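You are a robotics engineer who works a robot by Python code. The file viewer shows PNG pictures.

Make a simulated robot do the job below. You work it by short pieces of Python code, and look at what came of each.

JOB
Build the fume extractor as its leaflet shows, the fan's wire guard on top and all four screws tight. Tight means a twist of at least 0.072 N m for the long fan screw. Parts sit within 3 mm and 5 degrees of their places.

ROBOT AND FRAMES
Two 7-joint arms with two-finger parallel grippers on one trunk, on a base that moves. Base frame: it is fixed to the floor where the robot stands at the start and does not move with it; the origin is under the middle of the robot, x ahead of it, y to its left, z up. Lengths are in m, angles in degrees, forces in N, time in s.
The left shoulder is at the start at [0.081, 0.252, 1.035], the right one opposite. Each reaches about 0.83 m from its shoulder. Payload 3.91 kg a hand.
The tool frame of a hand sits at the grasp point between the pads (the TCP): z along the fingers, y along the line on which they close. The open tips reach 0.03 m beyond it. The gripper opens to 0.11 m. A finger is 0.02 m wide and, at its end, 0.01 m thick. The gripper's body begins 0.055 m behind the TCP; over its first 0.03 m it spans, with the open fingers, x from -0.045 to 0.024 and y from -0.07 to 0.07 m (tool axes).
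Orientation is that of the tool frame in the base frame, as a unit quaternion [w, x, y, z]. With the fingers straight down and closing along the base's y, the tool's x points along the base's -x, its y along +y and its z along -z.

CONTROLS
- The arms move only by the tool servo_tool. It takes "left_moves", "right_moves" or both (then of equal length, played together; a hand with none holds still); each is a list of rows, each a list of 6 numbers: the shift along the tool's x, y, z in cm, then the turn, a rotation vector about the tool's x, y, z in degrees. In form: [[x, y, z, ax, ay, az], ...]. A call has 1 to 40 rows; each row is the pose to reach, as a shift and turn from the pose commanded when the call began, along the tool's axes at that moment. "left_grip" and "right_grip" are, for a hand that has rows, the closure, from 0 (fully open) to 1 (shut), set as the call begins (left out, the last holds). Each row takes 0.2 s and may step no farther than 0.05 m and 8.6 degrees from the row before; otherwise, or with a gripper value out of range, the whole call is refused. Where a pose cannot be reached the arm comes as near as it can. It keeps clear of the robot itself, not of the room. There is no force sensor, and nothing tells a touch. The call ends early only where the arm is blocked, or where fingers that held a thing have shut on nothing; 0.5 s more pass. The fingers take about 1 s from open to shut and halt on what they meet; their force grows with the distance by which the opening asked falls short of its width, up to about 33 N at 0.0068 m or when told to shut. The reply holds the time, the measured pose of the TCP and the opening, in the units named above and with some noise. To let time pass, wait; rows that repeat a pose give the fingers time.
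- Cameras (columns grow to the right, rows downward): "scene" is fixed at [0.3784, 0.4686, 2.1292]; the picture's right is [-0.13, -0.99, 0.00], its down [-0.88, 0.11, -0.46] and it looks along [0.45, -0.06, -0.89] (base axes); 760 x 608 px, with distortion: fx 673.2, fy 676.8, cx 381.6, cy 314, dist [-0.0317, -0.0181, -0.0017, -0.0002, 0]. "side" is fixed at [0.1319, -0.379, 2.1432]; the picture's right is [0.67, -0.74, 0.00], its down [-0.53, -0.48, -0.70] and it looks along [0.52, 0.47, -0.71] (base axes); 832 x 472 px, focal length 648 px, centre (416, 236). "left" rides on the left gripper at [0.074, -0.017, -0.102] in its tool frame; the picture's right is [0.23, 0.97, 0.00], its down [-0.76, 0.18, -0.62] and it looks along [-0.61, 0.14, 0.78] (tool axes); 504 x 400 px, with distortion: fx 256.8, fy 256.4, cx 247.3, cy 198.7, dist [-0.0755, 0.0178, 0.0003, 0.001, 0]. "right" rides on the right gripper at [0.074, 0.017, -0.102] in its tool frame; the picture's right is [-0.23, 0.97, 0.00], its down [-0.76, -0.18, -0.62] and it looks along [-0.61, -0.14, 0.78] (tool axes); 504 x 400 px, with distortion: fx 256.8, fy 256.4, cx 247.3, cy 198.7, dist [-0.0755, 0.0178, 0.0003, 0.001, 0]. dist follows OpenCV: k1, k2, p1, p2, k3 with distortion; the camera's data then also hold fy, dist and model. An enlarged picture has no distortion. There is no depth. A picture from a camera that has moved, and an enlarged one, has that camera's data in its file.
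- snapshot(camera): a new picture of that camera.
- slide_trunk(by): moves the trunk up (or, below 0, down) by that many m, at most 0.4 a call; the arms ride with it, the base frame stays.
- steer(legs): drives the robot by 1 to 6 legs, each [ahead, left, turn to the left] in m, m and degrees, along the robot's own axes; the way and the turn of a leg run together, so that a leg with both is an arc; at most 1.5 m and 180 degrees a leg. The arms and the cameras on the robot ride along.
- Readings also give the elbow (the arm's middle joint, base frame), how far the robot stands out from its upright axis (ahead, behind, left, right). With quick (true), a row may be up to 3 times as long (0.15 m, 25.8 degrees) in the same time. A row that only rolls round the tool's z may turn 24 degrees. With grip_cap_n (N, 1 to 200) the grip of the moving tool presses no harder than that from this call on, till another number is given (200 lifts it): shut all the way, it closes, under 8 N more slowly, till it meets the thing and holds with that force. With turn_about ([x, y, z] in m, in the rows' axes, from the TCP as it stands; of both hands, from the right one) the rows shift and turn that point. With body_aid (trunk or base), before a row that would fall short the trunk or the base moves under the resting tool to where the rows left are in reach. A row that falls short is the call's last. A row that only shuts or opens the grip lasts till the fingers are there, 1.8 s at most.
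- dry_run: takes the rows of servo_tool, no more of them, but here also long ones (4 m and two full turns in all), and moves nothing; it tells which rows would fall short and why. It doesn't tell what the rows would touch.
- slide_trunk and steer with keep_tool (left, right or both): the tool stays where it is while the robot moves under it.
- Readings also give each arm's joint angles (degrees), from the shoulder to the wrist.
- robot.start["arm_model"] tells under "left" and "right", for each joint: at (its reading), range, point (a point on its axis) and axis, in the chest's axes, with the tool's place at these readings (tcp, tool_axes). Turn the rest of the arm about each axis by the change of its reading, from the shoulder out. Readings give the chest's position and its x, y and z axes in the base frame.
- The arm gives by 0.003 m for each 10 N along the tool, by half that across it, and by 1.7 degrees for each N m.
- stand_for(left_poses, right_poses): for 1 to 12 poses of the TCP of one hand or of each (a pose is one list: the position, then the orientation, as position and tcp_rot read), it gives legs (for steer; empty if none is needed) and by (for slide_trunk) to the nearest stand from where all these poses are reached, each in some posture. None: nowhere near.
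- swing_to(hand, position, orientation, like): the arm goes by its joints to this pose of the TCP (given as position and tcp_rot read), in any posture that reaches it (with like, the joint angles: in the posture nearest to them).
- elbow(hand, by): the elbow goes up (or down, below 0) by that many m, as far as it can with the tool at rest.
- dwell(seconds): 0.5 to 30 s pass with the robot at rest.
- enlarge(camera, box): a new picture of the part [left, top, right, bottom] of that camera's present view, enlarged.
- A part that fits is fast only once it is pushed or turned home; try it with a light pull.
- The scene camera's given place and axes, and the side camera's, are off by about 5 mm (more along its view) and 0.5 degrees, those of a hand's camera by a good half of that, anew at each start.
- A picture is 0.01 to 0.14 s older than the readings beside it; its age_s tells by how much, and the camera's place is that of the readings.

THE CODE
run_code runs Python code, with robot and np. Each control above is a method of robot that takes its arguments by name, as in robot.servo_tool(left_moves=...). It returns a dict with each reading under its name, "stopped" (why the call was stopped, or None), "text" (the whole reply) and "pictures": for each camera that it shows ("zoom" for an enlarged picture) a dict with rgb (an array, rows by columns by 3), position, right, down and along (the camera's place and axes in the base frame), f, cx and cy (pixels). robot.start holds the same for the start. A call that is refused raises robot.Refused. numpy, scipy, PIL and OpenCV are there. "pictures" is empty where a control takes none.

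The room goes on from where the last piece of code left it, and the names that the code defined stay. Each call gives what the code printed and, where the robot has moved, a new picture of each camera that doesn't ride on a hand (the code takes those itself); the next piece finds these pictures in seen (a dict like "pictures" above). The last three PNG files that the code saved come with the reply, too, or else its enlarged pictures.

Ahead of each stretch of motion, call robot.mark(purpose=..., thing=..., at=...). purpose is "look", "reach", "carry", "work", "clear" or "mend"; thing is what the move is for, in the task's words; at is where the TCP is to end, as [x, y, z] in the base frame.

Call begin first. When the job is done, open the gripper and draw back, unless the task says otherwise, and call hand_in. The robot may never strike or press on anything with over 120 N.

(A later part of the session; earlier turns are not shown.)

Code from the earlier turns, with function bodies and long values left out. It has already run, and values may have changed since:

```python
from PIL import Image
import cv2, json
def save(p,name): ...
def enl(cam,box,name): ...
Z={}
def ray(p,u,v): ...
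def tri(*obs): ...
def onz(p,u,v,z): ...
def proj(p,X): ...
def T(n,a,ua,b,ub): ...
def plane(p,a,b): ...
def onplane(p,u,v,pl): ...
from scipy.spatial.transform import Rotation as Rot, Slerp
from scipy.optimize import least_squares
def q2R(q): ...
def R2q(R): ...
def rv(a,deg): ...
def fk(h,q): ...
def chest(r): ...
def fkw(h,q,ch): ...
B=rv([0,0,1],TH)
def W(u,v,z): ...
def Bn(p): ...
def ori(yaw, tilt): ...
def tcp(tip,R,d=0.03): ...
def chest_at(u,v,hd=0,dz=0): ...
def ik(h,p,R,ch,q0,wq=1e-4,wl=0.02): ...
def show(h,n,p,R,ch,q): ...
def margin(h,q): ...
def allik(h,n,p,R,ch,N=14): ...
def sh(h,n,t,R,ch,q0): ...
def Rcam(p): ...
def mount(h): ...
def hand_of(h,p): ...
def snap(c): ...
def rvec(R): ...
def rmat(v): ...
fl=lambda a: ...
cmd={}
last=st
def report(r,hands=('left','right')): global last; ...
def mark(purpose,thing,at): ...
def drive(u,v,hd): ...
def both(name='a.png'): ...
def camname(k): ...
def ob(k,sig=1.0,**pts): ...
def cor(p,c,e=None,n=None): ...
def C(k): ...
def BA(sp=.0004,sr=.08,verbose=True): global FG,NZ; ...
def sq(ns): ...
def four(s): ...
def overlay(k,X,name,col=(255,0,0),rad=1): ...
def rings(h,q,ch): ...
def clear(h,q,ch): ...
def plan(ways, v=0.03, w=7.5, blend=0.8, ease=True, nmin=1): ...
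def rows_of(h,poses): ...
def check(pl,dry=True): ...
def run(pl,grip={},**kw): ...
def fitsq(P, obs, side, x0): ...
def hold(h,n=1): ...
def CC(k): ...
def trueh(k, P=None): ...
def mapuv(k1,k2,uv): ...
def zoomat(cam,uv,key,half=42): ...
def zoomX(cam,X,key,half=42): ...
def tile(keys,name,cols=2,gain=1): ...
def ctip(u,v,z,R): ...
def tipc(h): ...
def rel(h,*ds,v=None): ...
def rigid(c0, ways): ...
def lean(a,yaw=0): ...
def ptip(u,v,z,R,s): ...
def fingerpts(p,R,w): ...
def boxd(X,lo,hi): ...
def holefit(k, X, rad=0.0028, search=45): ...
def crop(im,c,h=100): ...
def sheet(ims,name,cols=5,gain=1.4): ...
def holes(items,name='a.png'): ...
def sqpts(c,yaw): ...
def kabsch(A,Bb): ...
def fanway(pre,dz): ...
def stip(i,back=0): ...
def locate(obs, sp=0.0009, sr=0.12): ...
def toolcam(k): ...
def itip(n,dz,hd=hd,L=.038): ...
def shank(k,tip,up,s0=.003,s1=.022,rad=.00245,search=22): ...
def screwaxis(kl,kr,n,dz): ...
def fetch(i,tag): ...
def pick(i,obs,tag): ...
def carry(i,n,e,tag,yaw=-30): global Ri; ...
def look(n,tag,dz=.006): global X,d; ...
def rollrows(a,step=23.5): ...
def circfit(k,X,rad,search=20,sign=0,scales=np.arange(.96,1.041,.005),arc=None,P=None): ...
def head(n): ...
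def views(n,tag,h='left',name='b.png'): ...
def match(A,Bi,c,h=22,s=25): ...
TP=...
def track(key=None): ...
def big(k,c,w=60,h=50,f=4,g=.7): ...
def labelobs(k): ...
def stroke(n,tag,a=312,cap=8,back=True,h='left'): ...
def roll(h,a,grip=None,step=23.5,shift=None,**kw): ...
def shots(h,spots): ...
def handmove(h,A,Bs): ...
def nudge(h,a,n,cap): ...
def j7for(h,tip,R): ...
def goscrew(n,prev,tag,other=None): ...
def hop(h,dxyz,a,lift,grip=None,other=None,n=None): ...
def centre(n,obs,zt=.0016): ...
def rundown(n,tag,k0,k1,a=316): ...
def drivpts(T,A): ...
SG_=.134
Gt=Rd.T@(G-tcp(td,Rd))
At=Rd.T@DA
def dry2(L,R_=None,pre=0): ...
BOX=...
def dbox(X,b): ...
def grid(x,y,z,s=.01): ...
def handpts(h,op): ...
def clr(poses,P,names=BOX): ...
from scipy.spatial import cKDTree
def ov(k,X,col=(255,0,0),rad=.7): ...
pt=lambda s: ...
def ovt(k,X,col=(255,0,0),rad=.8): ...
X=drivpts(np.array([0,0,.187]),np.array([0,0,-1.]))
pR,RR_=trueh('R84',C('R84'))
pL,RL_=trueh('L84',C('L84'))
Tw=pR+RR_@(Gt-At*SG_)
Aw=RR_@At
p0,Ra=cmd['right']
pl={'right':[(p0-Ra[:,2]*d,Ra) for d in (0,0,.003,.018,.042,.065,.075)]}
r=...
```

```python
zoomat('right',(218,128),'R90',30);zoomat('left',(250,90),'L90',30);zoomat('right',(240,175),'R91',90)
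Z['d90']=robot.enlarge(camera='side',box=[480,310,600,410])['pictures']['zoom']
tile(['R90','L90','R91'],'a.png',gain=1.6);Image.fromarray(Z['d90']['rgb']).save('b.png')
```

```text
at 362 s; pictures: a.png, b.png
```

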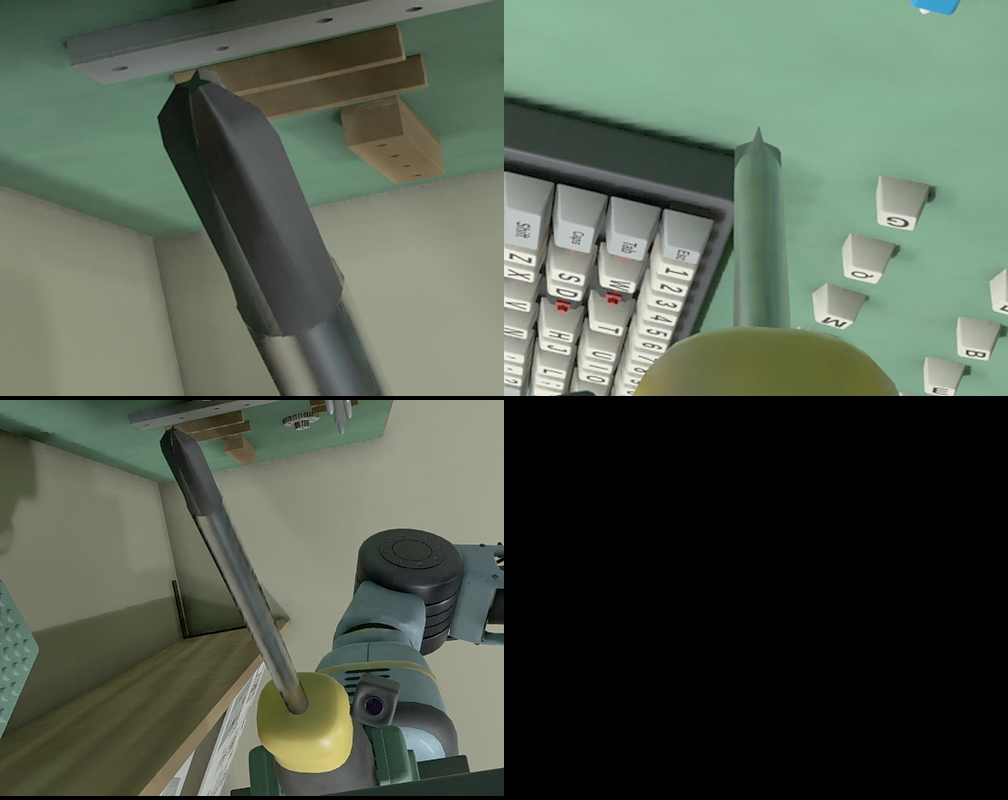

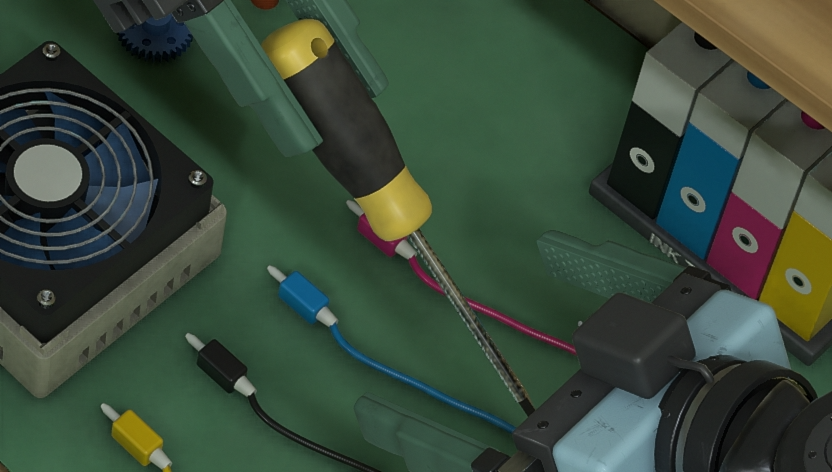

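```python
pL,RL_=trueh('L90',C('L90'))
tf=lambda X:(RL_.T@(X-pL)*1e3).round(2)
a,e=tri((C('L90'),276,149),(C('R90'),159,120));print(tf(a),e)
b,e=tri((C('L90'),231,147),(C('R90'),256,106));print(tf(b),e)
o,d=ray(C('R90'),195,82);o_,d_=RL_.T@(o-pL),RL_.T@d;xm=(tf(a)[0]+tf(b)[0])/2e3;print('tip',(o_+d_*(xm-o_[0])/d_[0])*1e3)
for uv in[(276,149),(231,147),(254,127)]: print(onz(toolcam('L90'),*uv,.183)*1e3)
o,d=ray(C('R91'),297,305);o_,d_=RL_.T@(o-pL),RL_.T@d;print('base',(o_+d_*(0-o_[0])/d_[0])*1e3)
Xw=pL+X@RL_.T;Image.fromarray(ov('d90',Xw)).save('b.png')
track()
ch=chest(last);q0=np.array(last['left_joint angles'])
for n in['nr','fr','fl','nl']:
    for yaw in(45,0,-45,-90):
        q=sh('left',n+str(yaw),head(n)+[0,0,.157+.012],ori(yaw,0),ch,q0);print('     ',np.round(clear('left',q,ch),3))
for v_ in(.04,.11): sh('right','obs',W(.845,v_,.895),ori(90,30),ch,np.array(last['right_joint angles']))
```

```text
[  1.97   1.38 183.71] [0.0018, 0.0018]
[  0.26  -4.25 185.14] [0.0015, 0.0015]
tip [  1.115   -3.2485 187.4733]
[  1.2486   2.9191 183.    ]
[  0.1411  -2.9516 183.    ]
[  3.236   -0.5578 183.    ]
base [ 0.     -2.9209 85.5454]
housing: shift mm [-1.   -0.39] turn -0.73 7 res 0.28
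  left nr45 [ 132.   -6.  -79.   86.  103. -100.  139.] m 15 err 0.0000 elbow [0.78 0.49 1.2 ] wrist [0.788 0.183 1.259]
      [0.111 0.699 1.138]
  left nr0 [ 131.   -6.  -79.   86.  103. -100.   94.] m 15 err 0.0000 elbow [0.78 0.49 1.2 ] wrist [0.788 0.183 1.259]
      [0.111 0.699 1.138]
  left nr-45 [132.  -6. -80.  86. 104. -99.  49.] m 16 err 0.0000 elbow [0.78 0.49 1.2 ] wrist [0.788 0.183 1.259]
      [0.112 0.699 1.142]
  left nr-90 [140.  -5. -89.  86. 112. -91.   1.] m 18 err 0.0000 elbow [0.77 0.49 1.24] wrist [0.788 0.183 1.259]
      [0.115 0.702 1.178]
  left fr45 [ 132.  -10.  -84.   61.  100. -100.  118.] m 13 err 0.0000 elbow [0.78 0.46 1.2 ] wrist [0.893 0.183 1.259]
      [0.033 0.726 1.14 ]
  left fr0 [ 133.  -10.  -84.   61.  101. -100.   73.] m 13 err 0.0000 elbow [0.78 0.46 1.2 ] wrist [0.893 0.183 1.259]
      [0.033 0.727 1.141]
  left fr-45 [136. -10. -90.  61. 107. -96.  27.] m 13 err 0.0000 elbow [0.77 0.46 1.22] wrist [0.893 0.183 1.259]
      [0.033 0.731 1.157]
  left fr-90 [136. -10. -89.  61. 106. -96. -18.] m 13 err 0.0000 elbow [0.77 0.46 1.22] wrist [0.893 0.183 1.259]
      [0.033 0.73  1.155]
  left fl45 [ 132.    9.  -83.   82.  102. -100.  120.] m 15 err 0.0000 elbow [0.79 0.57 1.2 ] wrist [0.893 0.288 1.259]
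      [0.034 0.617 1.138]
  left fl0 [133.   9. -85.  82. 104. -99.  75.] m 16 err 0.0000 elbow [0.79 0.57 1.21] wrist [0.893 0.288 1.259]
      [0.034 0.618 1.145]
  left fl-45 [137.   9. -91.  82. 108. -94.  28.] m 21 err 0.0000 elbow [0.78 0.57 1.23] wrist [0.893 0.288 1.259]
      [0.033 0.62  1.165]
  left fl-90 [137.   9. -91.  82. 108. -94. -17.] m 21 err 0.0000 elbow [0.78 0.57 1.23] wrist [0.893 0.288 1.259]
      [0.033 0.62  1.164]
  left nl45 [ 131.   12.  -79.  104.  106. -100.  140.] m 15 err 0.0000 elbow [0.79 0.59 1.2 ] wrist [0.789 0.288 1.259]
      [0.11  0.594 1.136]
  left nl0 [ 131.   12.  -79.  104.  106. -100.   95.] m 15 err 0.0000 elbow [0.79 0.59 1.2 ] wrist [0.789 0.288 1.259]
      [0.11  0.594 1.135]
  left nl-45 [136.  13. -84. 104. 109. -95.  48.] m 20 err 0.0000 elbow [0.78 0.59 1.22] wrist [0.789 0.288 1.259]
      [0.112 0.594 1.159]
  left nl-90 [138.  13. -86. 104. 111. -93.   3.] m 22 err 0.0000 elbow [0.77 0.6  1.23] wrist [0.789 0.288 1.259]
      [0.113 0.595 1.169]
  right obs [ 92.  69. -64. 114. 104. -75. -50.] m 30 err 0.0000 elbow [ 0.6  -0.25  1.06] wrist [ 0.845 -0.07   1.086]
  right obs [ 93.  60. -65. 117.  98. -74. -38.] m 27 err 0.0000 elbow [ 0.64 -0.23  1.05] wrist [0.845 0.    1.086]
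at 362 s; pictures: b.png
```

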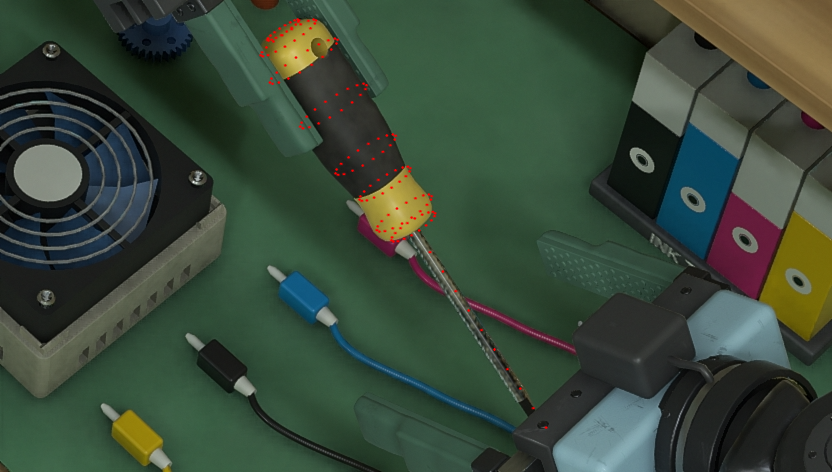

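```python
TL=np.array([.0005,0,.1875]);DL=drivpts(TL,np.array([0,0,-1.]));ERR=W(.0003,-.0023,.0033)
def over(X,R,dz=0): return np.array(X)+[0,0,dz]-R@TL+R[:,2]*.03-ERR
R1=ori(0,0);t1=over(head('nr'),R1,.012);l0=tipc('left')
Rm=Slerp([0,1],Rot.from_matrix([cmd['left'][1],R1]))(.35).as_matrix()
wl=[(l0+(t1-l0)*.3+W(0,.015,.005),Rm),(t1,R1)]
wr=[(tipc('right')+W(0,.0,-.02),ori(90,53)),(W(.845,.09,.895),ori(90,30))]
pl=plan({'right':wr,'left':wl},w=8.2);check(pl)
print('driver');clr(pl['left'],DL,['housing']);clr(pl['right'],handpts('right',.11),['housing'])
BOX['shelf']=((.968,-2,1.103),(1.2,2,1.125));BOX['leaf']=((.985,-2,1.12),(1.2,2,1.4));clr(pl['left'],handpts('left',.033),['shelf','leaf'])
def gap(pl,PR,PL): print([int(1e3*cKDTree(p+PR@R.T).query(p2+PL@R2.T)[0].min()) for (p,R),(p2,R2) in zip(pl['right'],pl['left'])])
gap(pl,handpts('right',.11),np.vstack([DL,handpts('left',.033)]))
```

```text
right 14 rows; shelf mm [78 77 76 76 75 75 74 74 74 74 74 75 76 76] wall 1.212 low 0.995 margin 22 err 0.0000 [ 93.  63. -65. 116. 100. -74. -41.]
left 14 rows; shelf mm [ 72  82  90  97 104 110 113 116 120 122 121 119 116 113] wall 0.635 low 0.981 margin 18 err 0.0000 [137.  -5. -86.  87. 108. -94.  93.]
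every row is in reach
driver
   housing [186 177 168 159 145 126 108  88  68  49  31  14   8   6]
   housing [208 206 204 201 196 184 170 155 141 126 112  98  84  77]
   shelf [ 51  57  62  66  71  77  84  91  99 107 114 123 131 135]
   leaf [ 67  71  76  81  87  94 101 108 116 124 131 140 148 152]
[51, 48, 50, 56, 67, 75, 81, 81, 81, 81, 81, 83, 85, 83]
at 362 s; pictures: scene, side
```

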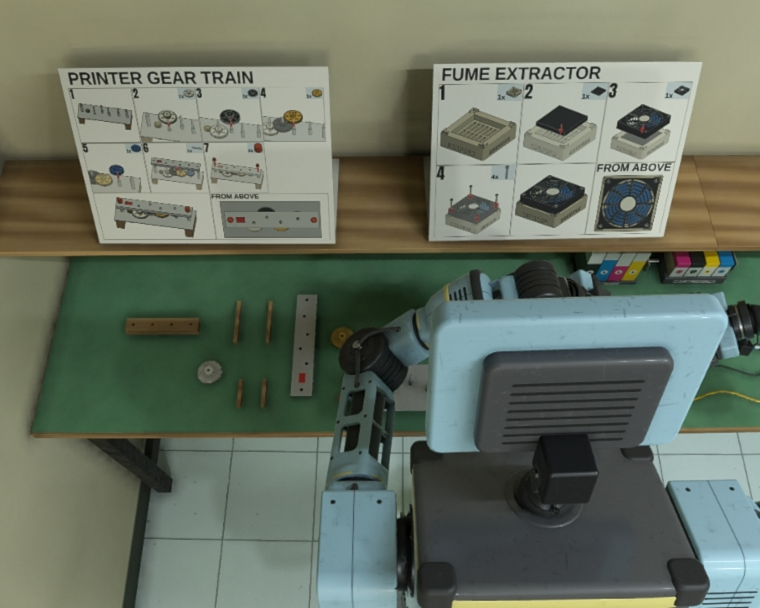

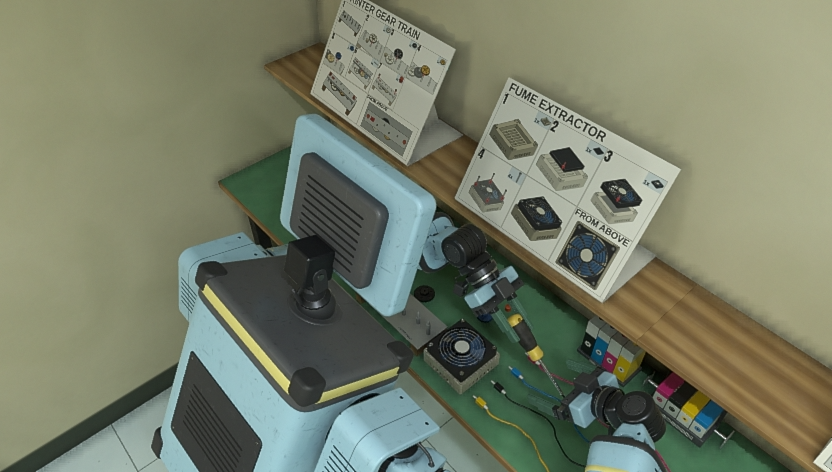

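```python
t1=over(head('nr'),R1,.02);wl=[(l0+(t1-l0)*.3+W(0,.015,.005),Rm),(t1,R1)]
pl=plan({'right':wr,'left':wl},w=8.2)
mark('carry','screwdriver',pl['left'][-1][0]);r=run(pl)
Z['L92'],Z['R92']=both('a.png')
for n in['nr','nl','fl','fr']: zoomX('left',head(n),'L93'+n,21)
tile(['L93'+n for n in['fl','fr','nl','nr']],'b.png',gain=1.2)
for n in['nr','nl','fl','fr']: zoomX('right',head(n)+[0,0,.005],'R93'+n,30)
tile(['R93'+n for n in['fl','fr','nl','nr']],'c.png',gain=1.2)
```

```text
t 365.8 stopped None chest [0.4763, 0.2435, 1.1247] [0.8716, -0.1042, -0.4791]
right tipB [0.844  0.0895 0.8964] open 0.1099 q [98.5, 63.8, -71.1, 116.6, 101.8, -71.1, -42.0] elbowB [ 0.63 -0.24  1.07]
   cam-cmd mm [-1.15 -0.53  1.34] read-cmd [-0.79  0.25 -0.58] rot [ 0.307 -0.149 -0.479]
left tipB [0.7885 0.1851 1.0481] open 0.0324 q [133.4, -5.6, -79.0, 85.9, 103.8, -100.0, 94.0] elbowB [0.78 0.49 1.21]
   cam-cmd mm [-0.14 -0.53  4.32] read-cmd [-1.35 -1.38  2.11] rot [ 0.235 -0.447  0.284]
   clear [0.079 1.213 1.008]
   clear [0.115 0.698 1.143]
at 366 s; pictures: scene, side, a.png, b.png, c.png
```

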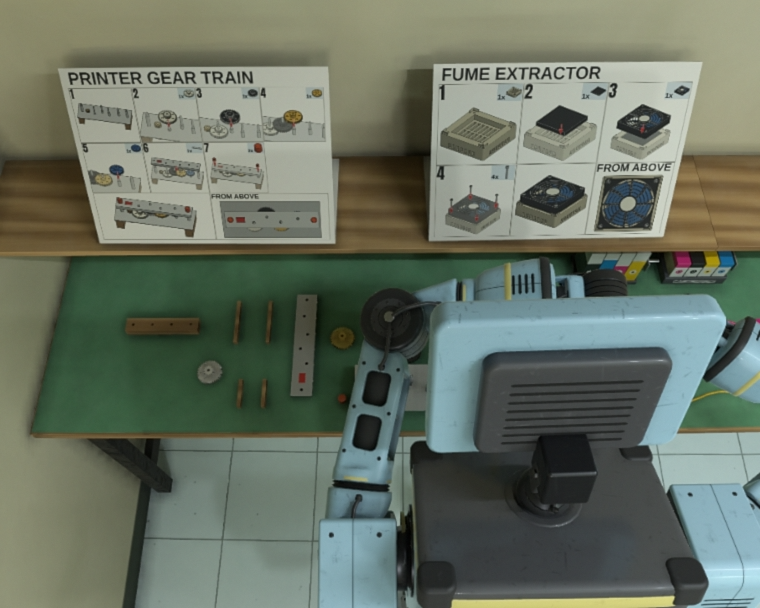

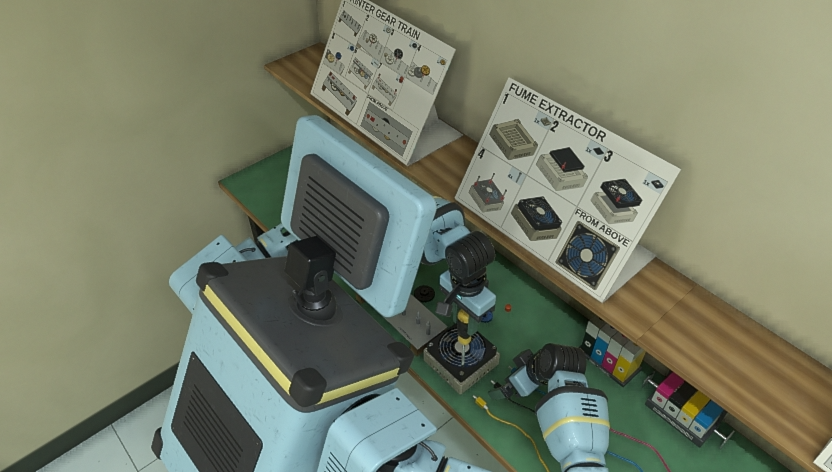

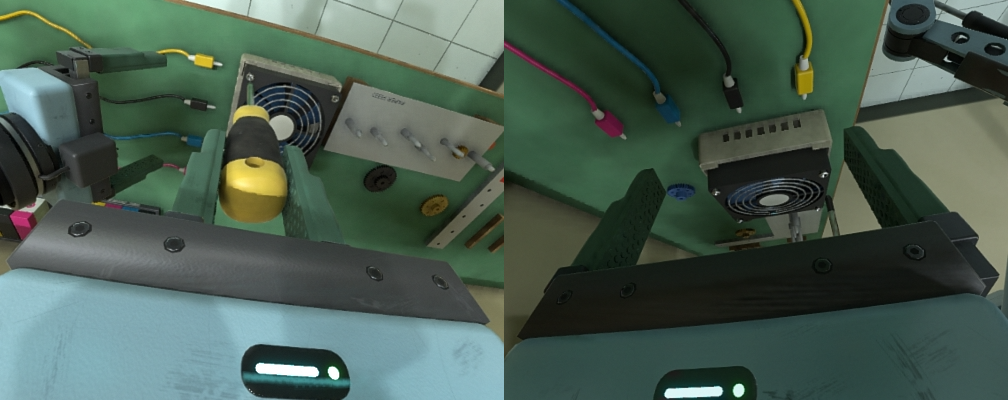

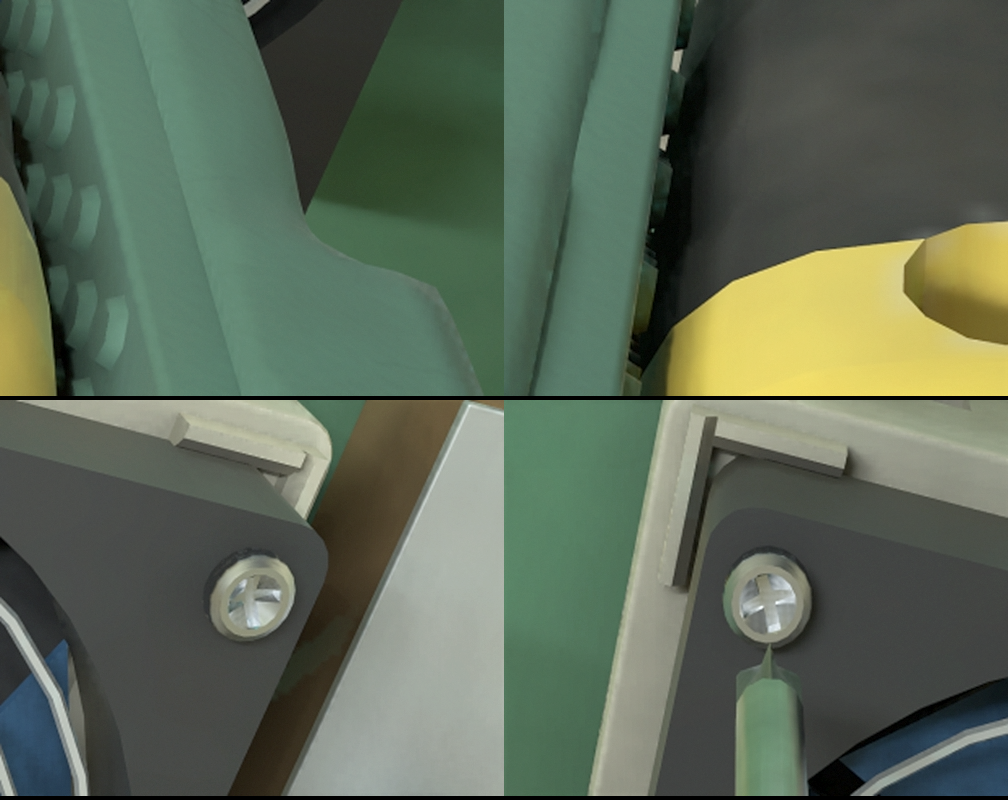

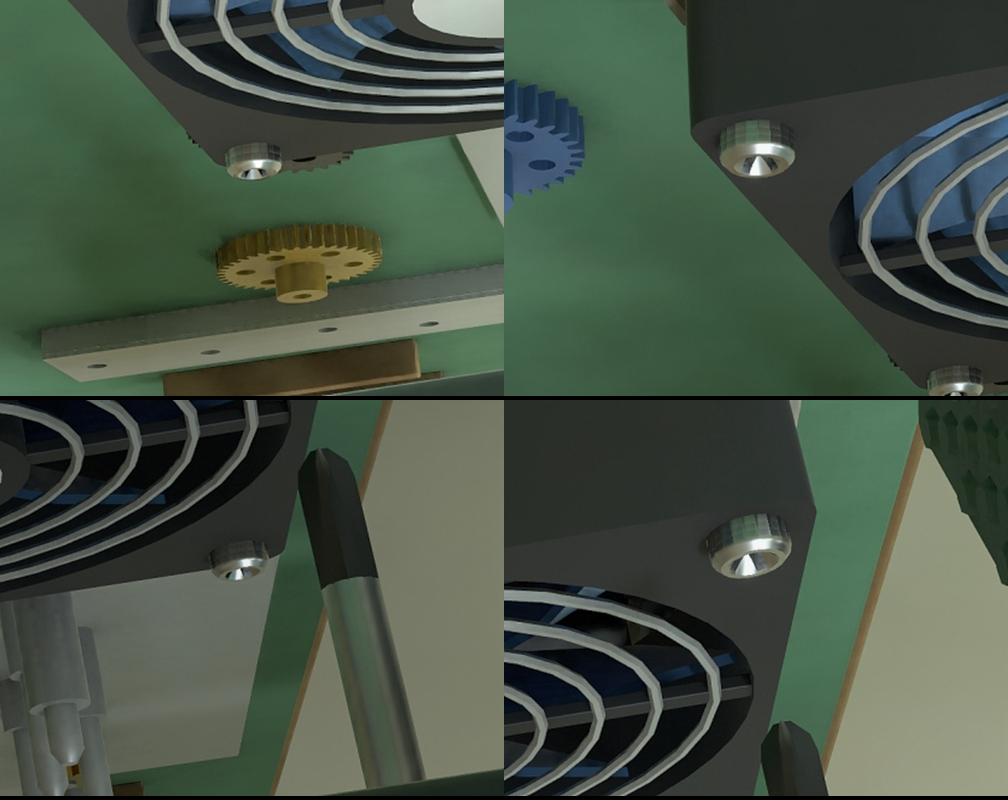

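```python
def rect(k,uv,z,half=.006,N=300):
    P=C(k);c=onz(P,*uv,z);g=np.linspace(-half,half,N);a,b=np.meshgrid(g,g)
    X=c+(-b)[...,None]*B[:,0]+(-a)[...,None]*B[:,1];m=proj(P,X.reshape(-1,3)).reshape(N,N,2).astype(np.float32)
    return cv2.remap(Z[k]['rgb'],m[...,0],m[...,1],cv2.INTER_CUBIC)
def cross(im,yaw):
    im=im.copy();N=im.shape[0]
    for a in np.radians(yaw+np.arange(4)*90):
        d=np.array([-np.sin(a),-np.cos(a)]);cv2.line(im,tuple((N/2+d*N*.26).astype(int).tolist()),tuple((N/2+d*N*.48).astype(int).tolist()),(255,0,0),1,cv2.LINE_AA)
    cv2.circle(im,(N//2,N//2),int(N*.0029/.012),(0,160,255),1,cv2.LINE_AA)
    return im
def offset(kl,uvl,kr,uvs,uvt,n,kt=None):
    # bench-frame vector from the driver tip to the head's top centre
    pL,RL=trueh(kl,C(kl));T=pL+RL@TL;PL=C(kl);PR=C(kr);PT_=C(kt or kr)
    o,d=ray(PT_,*uvt);T2=o+d*((T-o)@d)
    f=lambda x:np.r_[(proj(PL,T+x)-uvl),(proj(PR,T2+x)-uvs)]
    s=least_squares(f,np.zeros(3),x_scale=.001);print('tip->head mm',(Bn(s.x)*1e3).round(2),'res',s.fun.round(1),'lean',np.degrees(Bn(RL[:,2]))[:2].round(2));return s.x
TL=np.array([.00055,0,.1875])
dx=offset('L93nr',(264,204),'R93nr',(247,165),(279,323),'nr')
a=rect('L93nr',(264,204),head('nr')[2]);b=rect('L93nl',(254,201),head('nl')[2])
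Image.fromarray(np.vstack([np.hstack([a,b]),np.hstack([cross(a,22),cross(b,22)])])).save('a.png')
```

```text
tip->head mm [ -0.67  -0.15 -19.67] res [ 0.1  1.6  1.7 -0.9] lean [ 0.45 -0.24]
at 366 s; pictures: a.png
```

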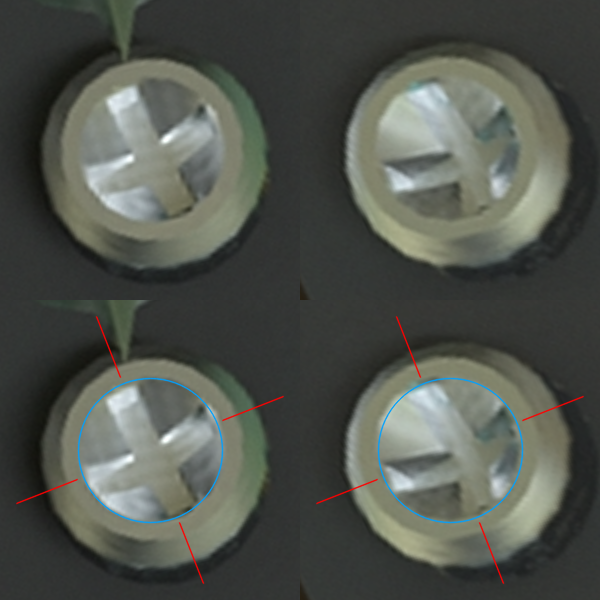

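```python
def dtip(): return cmd['left'][0]+cmd['left'][1]@TL
def at(T,R,*v): return (np.array(T)-R@TL+R[:,2]*.03,R)+v
def look(n,tag):
    zoomX('left',head(n),'L'+tag,21);zoomX('right',head(n)+[0,0,.002],'R'+tag,21);tile(['L'+tag,'R'+tag],'a.png',gain=1.3)
R2=ori(15.7,0);pl=plan({'left':[at(dtip()+dx+[0,0,.002],R2,.008)]})
mark('work','long fan screw',pl['left'][-1][0]-[0,0,.005]);r=run(pl);look('nr','94')
```

```text
t 366.9 stopped None chest [0.4764, 0.2435, 1.1248] [0.8716, -0.1042, -0.479]
left tipB [0.7876 0.1839 1.0294] open 0.0324 q [132.3, -5.3, -80.9, 87.1, 103.3, -98.1, 109.9] elbowB [0.78 0.49 1.2 ]
   cam-cmd mm [-0.2  -1.84  3.31] read-cmd [-0.76  0.32  3.58] rot [ 0.154 -0.062  0.287]
   clear [0.113 0.698 1.137]
at 367 s; pictures: scene, side, a.png
```

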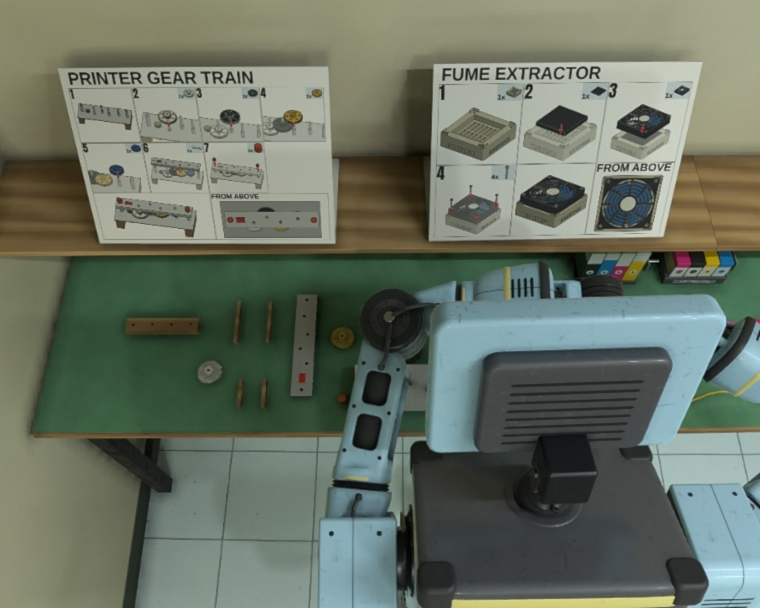

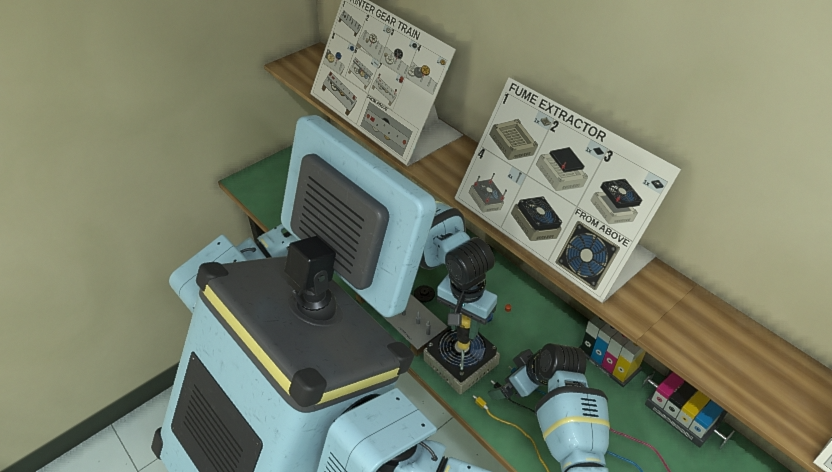

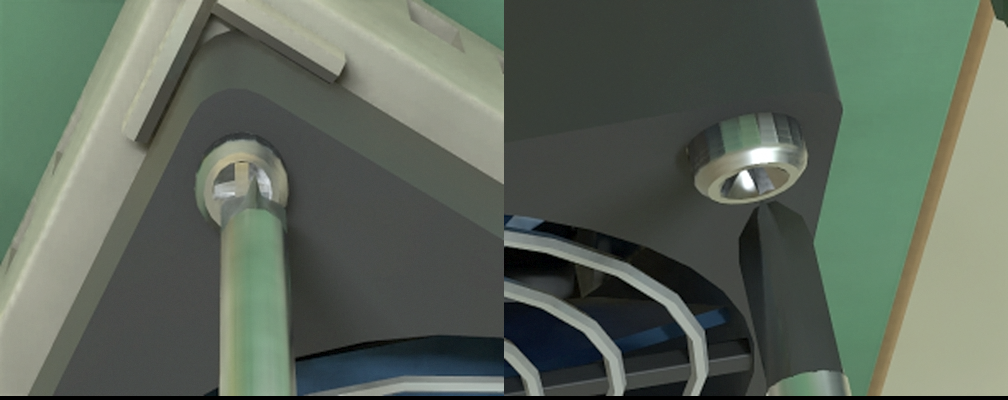

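```python
dx=offset('L94',(242,190),'R94',(248,181),(263,203),'nr')
tile([ovt('L94',np.array([TL,TL-[0,0,.004],TL-[0,0,.05]]),rad=1.5),rect('L94',(242,190),head('nr')[2])],'a.png')
print(TP)
im=robot.enlarge(camera='side',box=[395,315,535,400])['pictures']['zoom']['rgb'].copy()
for c,z,h in TP: cv2.rectangle(im,(int(c[0]-h),int(c[1]-h)),(int(c[0]+h),int(c[1]+h)),(255,0,0),1)
Image.fromarray(im).save('b.png');track()
```

```text
tip->head mm [ 0.7  -0.96 -1.79] res [-0.8  3.   2.4 -1.3] lean [ 0.1  -0.13]
[((238, 283), 0.813, 22), ((285, 326), 0.813, 22), ((334, 371), 0.813, 22), ((454, 382), 0.813, 22), ((505, 340), 0.813, 22), ((554, 298), 0.813, 22), ((400, 174), 0.8657, 42)]
housing: shift mm [-0.96 -0.43] turn -0.72 6 res 0.23
at 367 s; pictures: a.png, b.png
```

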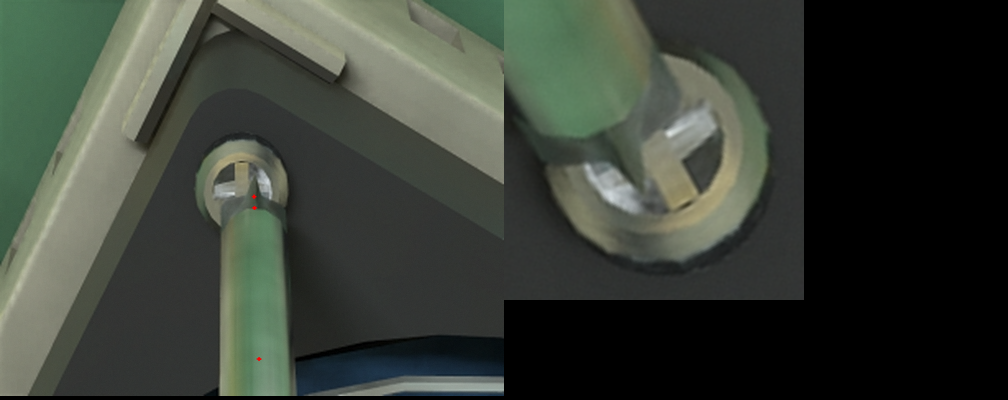

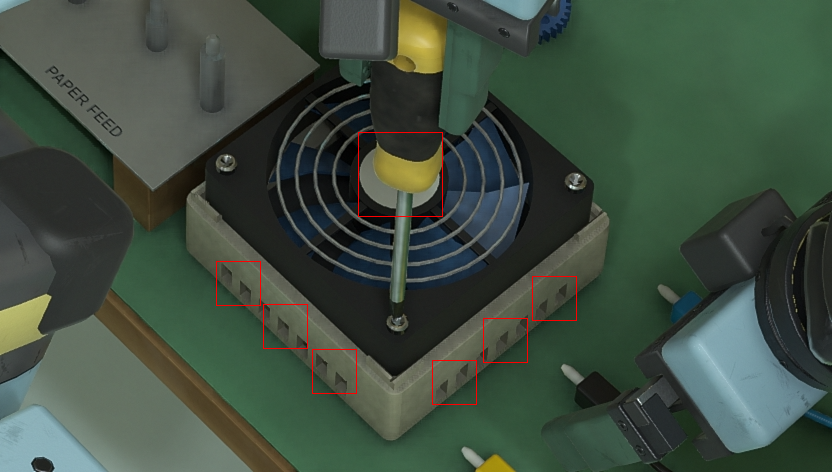

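```python
BR={}
def rshot(n,key,half=30):
    if n not in BR: BR[n]=proj(cor(snap('right'),'right'),head(n)+[0,0,.005])
    return zoomat('right',BR[n],key,half)
def look(n,tag,name='a.png'):
    zoomat('left',(250,84),'L'+tag,21);rshot(n,'R'+tag);tile(['L'+tag,'R'+tag],name,gain=1.3)
rshot('nr','R95');zoomat('left',(252,165),'Lh0',42)
T0=dtip()+W(.0006,-.001,0);pl={'left':[(T0-[0,0,z]-R2@TL,R2) for z in(.0005,.003,.0055,.007)]}
r=run(pl);look('nr','96');zoomat('left',(252,165),'Lh1',42);tile(['L96','R96','Lh1','R95'],'a.png',gain=1.3);track()
```

```text
t 367.8 stopped None chest [0.4762, 0.2437, 1.1248] [0.8717, -0.1042, -0.4788]
left tipB [0.7893 0.1833 1.0252] open 0.0324 q [131.8, -5.4, -81.3, 87.0, 102.8, -97.8, 109.7] elbowB [0.78 0.49 1.19]
   cam-cmd mm [ 0.91 -1.41  6.04] read-cmd [-0.71 -1.63  4.08] rot [ 0.213 -0.016  0.491]
   clear [0.112 0.698 1.134]
housing: shift mm [-0.96 -0.43] turn -0.72 6 res 0.23
at 368 s; pictures: scene, side, a.png
```

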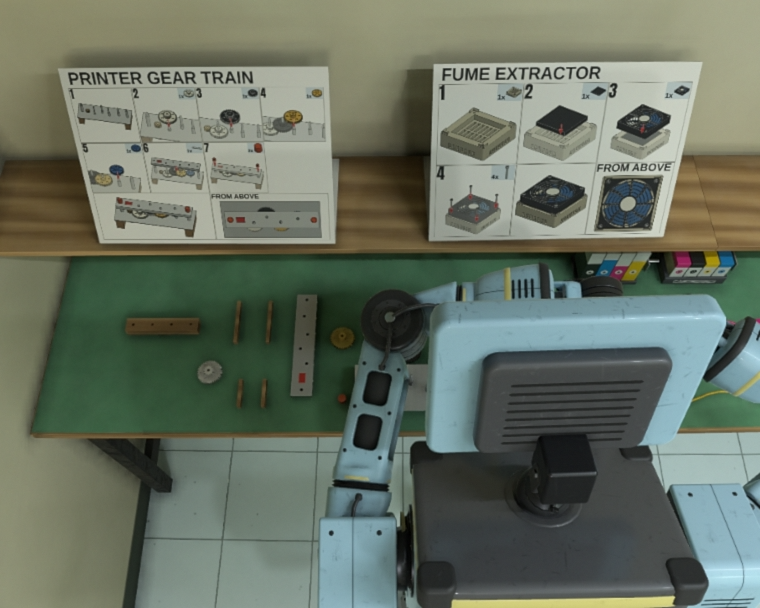

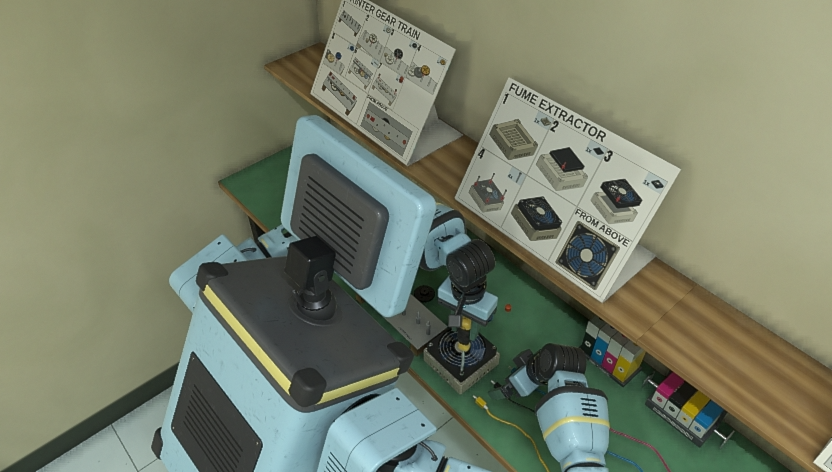

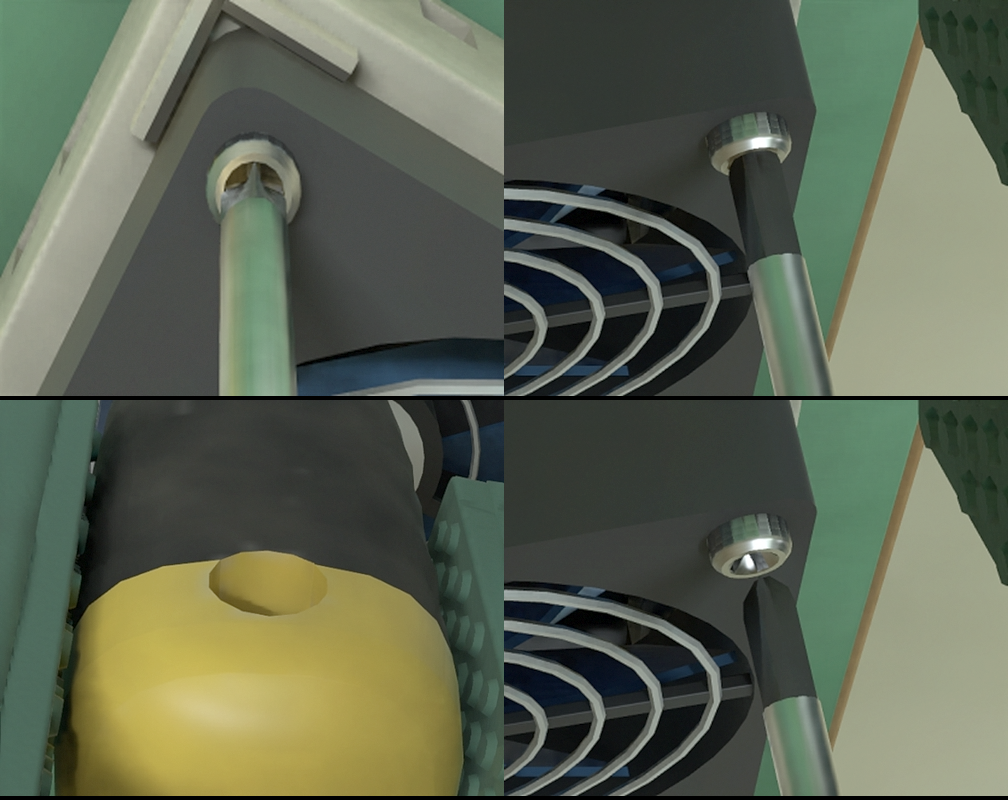

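```python
def twist(a,dz=0,d=(0,0),step=8):
    T=dtip();R=cmd['left'][1];n=max(1,int(np.ceil(abs(a)/step)));o=[]
    for i in range(1,n+1):
        Ri=R@rv([0,0,1],a*i/n);o.append((T+W(d[0],d[1],dz)-Ri@TL,Ri))
    global last
    r=robot.servo_tool(left_moves=rows_of('left',o));cmd['left']=o[-1];last=r
    if r['stopped'] or not r['text'].startswith('clock'): print(r['text'])
    p=zoomat('left',(252,165),'Lh',42);dd,s=match(Z['Lh0']['rgb'],p['rgb'],(268,183),75,40)
    print('t',r['clock'],'open',r['left_opening'],'q7',r['left_joint angles'][6],'handle shift px',np.round(dd,2),round(s,3));return track()
SP=[((330,100),.8655),((380,130),.83),((200,80),.802),((290,60),.802)]
print(match(Z['Lh0']['rgb'],Z['Lh1']['rgb'],(268,183),75,40))
twist(4,-.0015);look('nr','97')
```

```text
(array([-0.054 ,  0.0863]), np.float32(0.99979883))
t 368.4 open 0.0324 q7 106.5 handle shift px [0.2  0.03] 0.997
housing: shift mm [-0.96 -0.44] turn -0.72 6 res 0.23
at 368 s; pictures: scene, side, a.png
```

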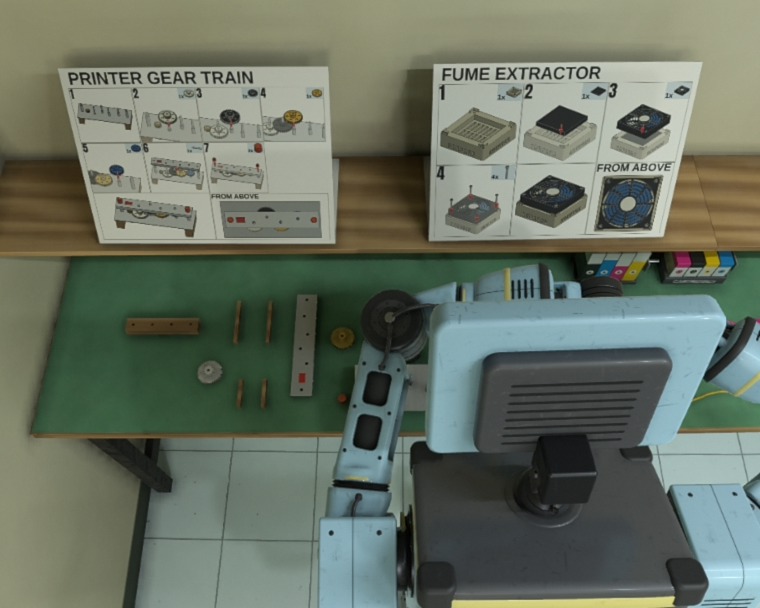

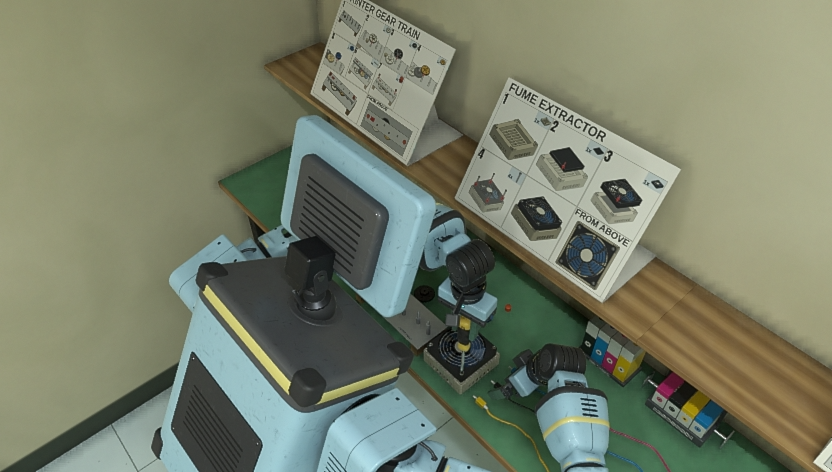

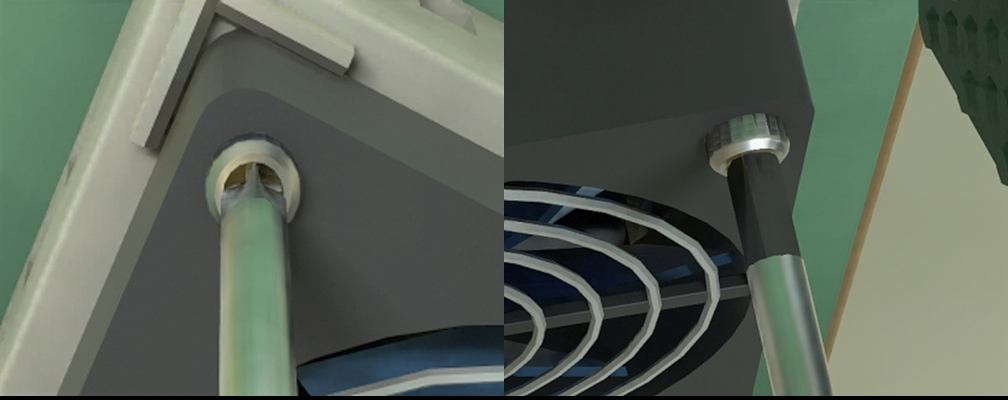

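```python
th0=-.72;ks=['L97']
for i in range(3):
    th=twist(5);look('nr','98%d'%i);ks.append('L98%d'%i)
    if abs(th-th0)>.12: break
def strip(ks,name='a.png',cl=(254,180),cr=(248,160)):
    f=lambda k,c:cv2.resize(Z[k]['rgb'][c[1]-60:c[1]+60,c[0]-60:c[0]+60],None,fx=2.5,fy=2.5,interpolation=cv2.INTER_CUBIC)
    o=np.vstack([np.hstack([f(k,cl) for k in ks]),np.hstack([f('R'+k[1:],cr) for k in ks])]);Image.fromarray((255*(o/255.)**.8).astype(np.uint8)).save(name)
strip(['L96']+ks,'b.png')
```

```text
t 369.2 open 0.0324 q7 101.5 handle shift px [ 0.26 -0.04] 0.986
housing: shift mm [-0.97 -0.44] turn -0.72 6 res 0.24
t 369.8 open 0.0324 q7 96.4 handle shift px [ 0.35 -0.06] 0.974
housing: shift mm [-0.96 -0.44] turn -0.72 6 res 0.23
t 370.3 open 0.0324 q7 91.7 handle shift px [ 0.39 -0.1 ] 0.962
housing: shift mm [-0.97 -0.44] turn -0.72 6 res 0.24
at 370 s; pictures: scene, side, a.png, b.png
```

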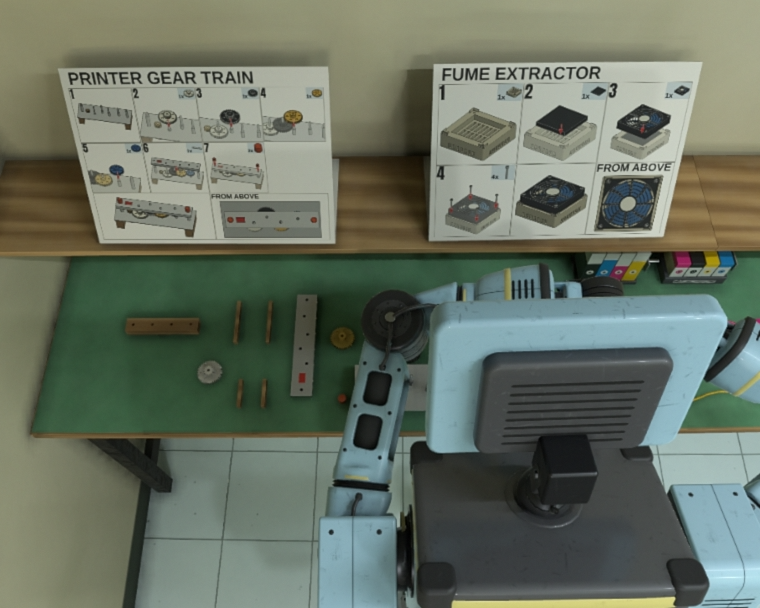

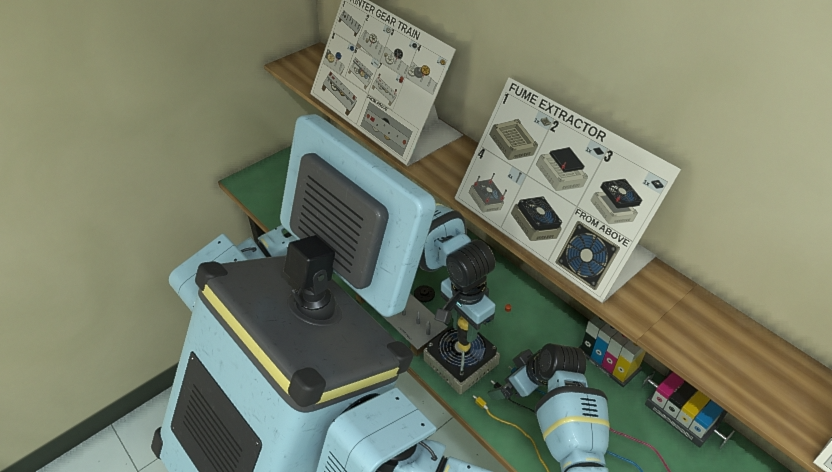

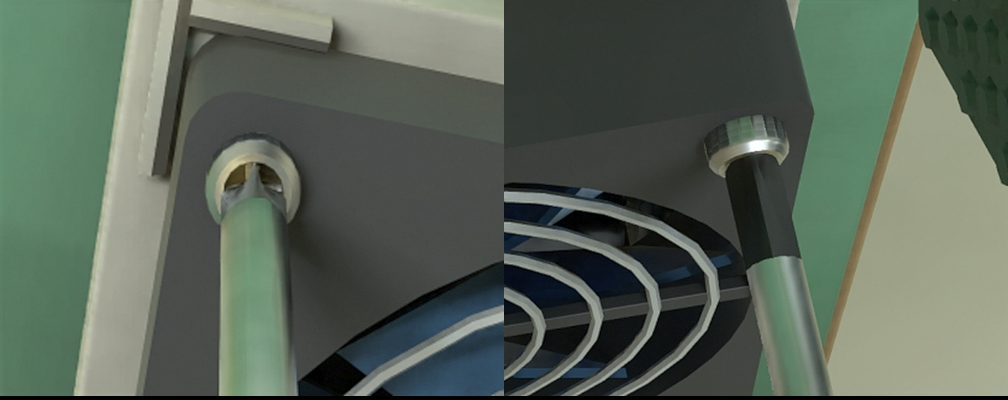

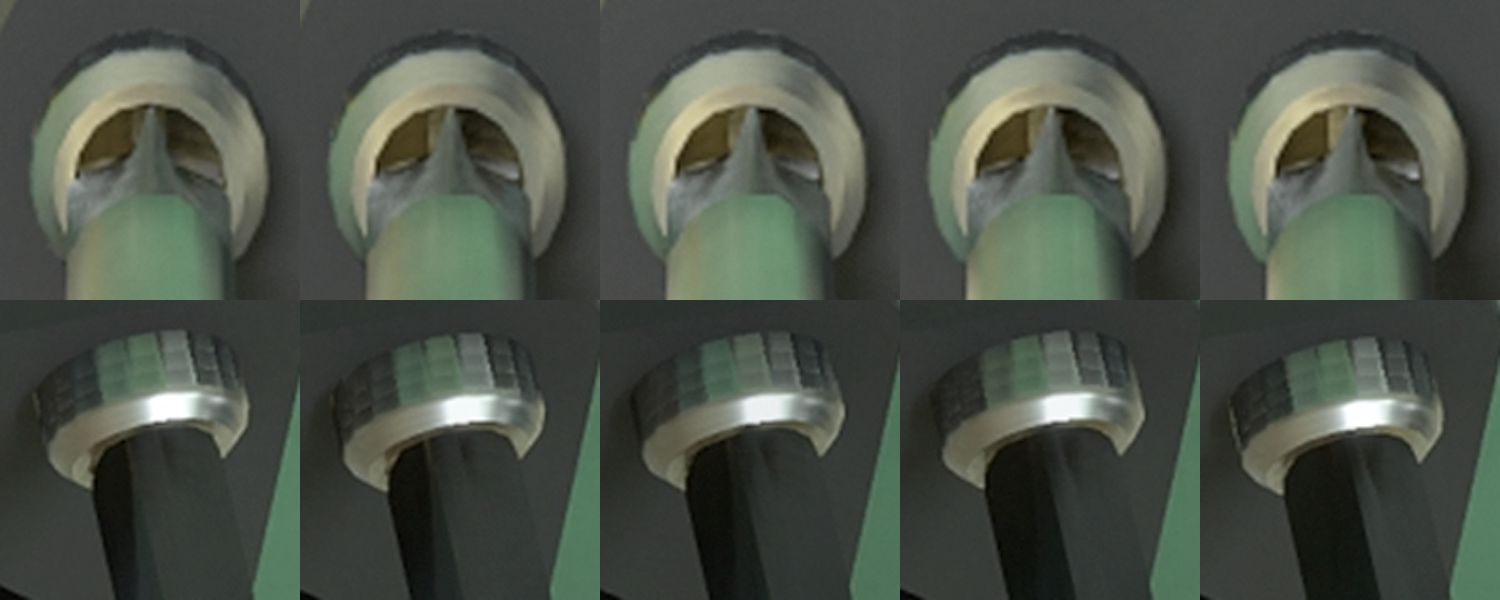

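```python
SP=[((205,62),.808),((195,103),.808),((395,98),.8385),((380,178),.81)]
ks=['L982'];A=shots('left',SP)
for i in range(2):
    th=twist(5);look('nr','99%d'%i);ks.append('L99%d'%i);B_=shots('left',SP);handmove('left',A,B_);A=B_
    if abs(th-th0)>.12: break
strip(['L96']+ks,'b.png');tile([a[0]['rgb'] for a in A],'c.png')
```

```text
t 370.9 open 0.0324 q7 86.7 handle shift px [ 0.39 -0.11] 0.95
housing: shift mm [-0.97 -0.44] turn -0.73 6 res 0.24
hand turned (bench axes, deg) [-0.049 -0.106 -5.146] readings [-0.119  0.005 -5.13 ] n 56 med res 0.37
t 371.4 open 0.0324 q7 82.0 handle shift px [ 0.51 -0.02] 0.938
housing: shift mm [-0.97 -0.44] turn -0.73 6 res 0.24
hand turned (bench axes, deg) [-0.004 -0.067 -4.88 ] readings [ 0.073 -0.078 -4.812] n 51 med res 0.49
at 371 s; pictures: scene, side, a.png, b.png, c.png
```

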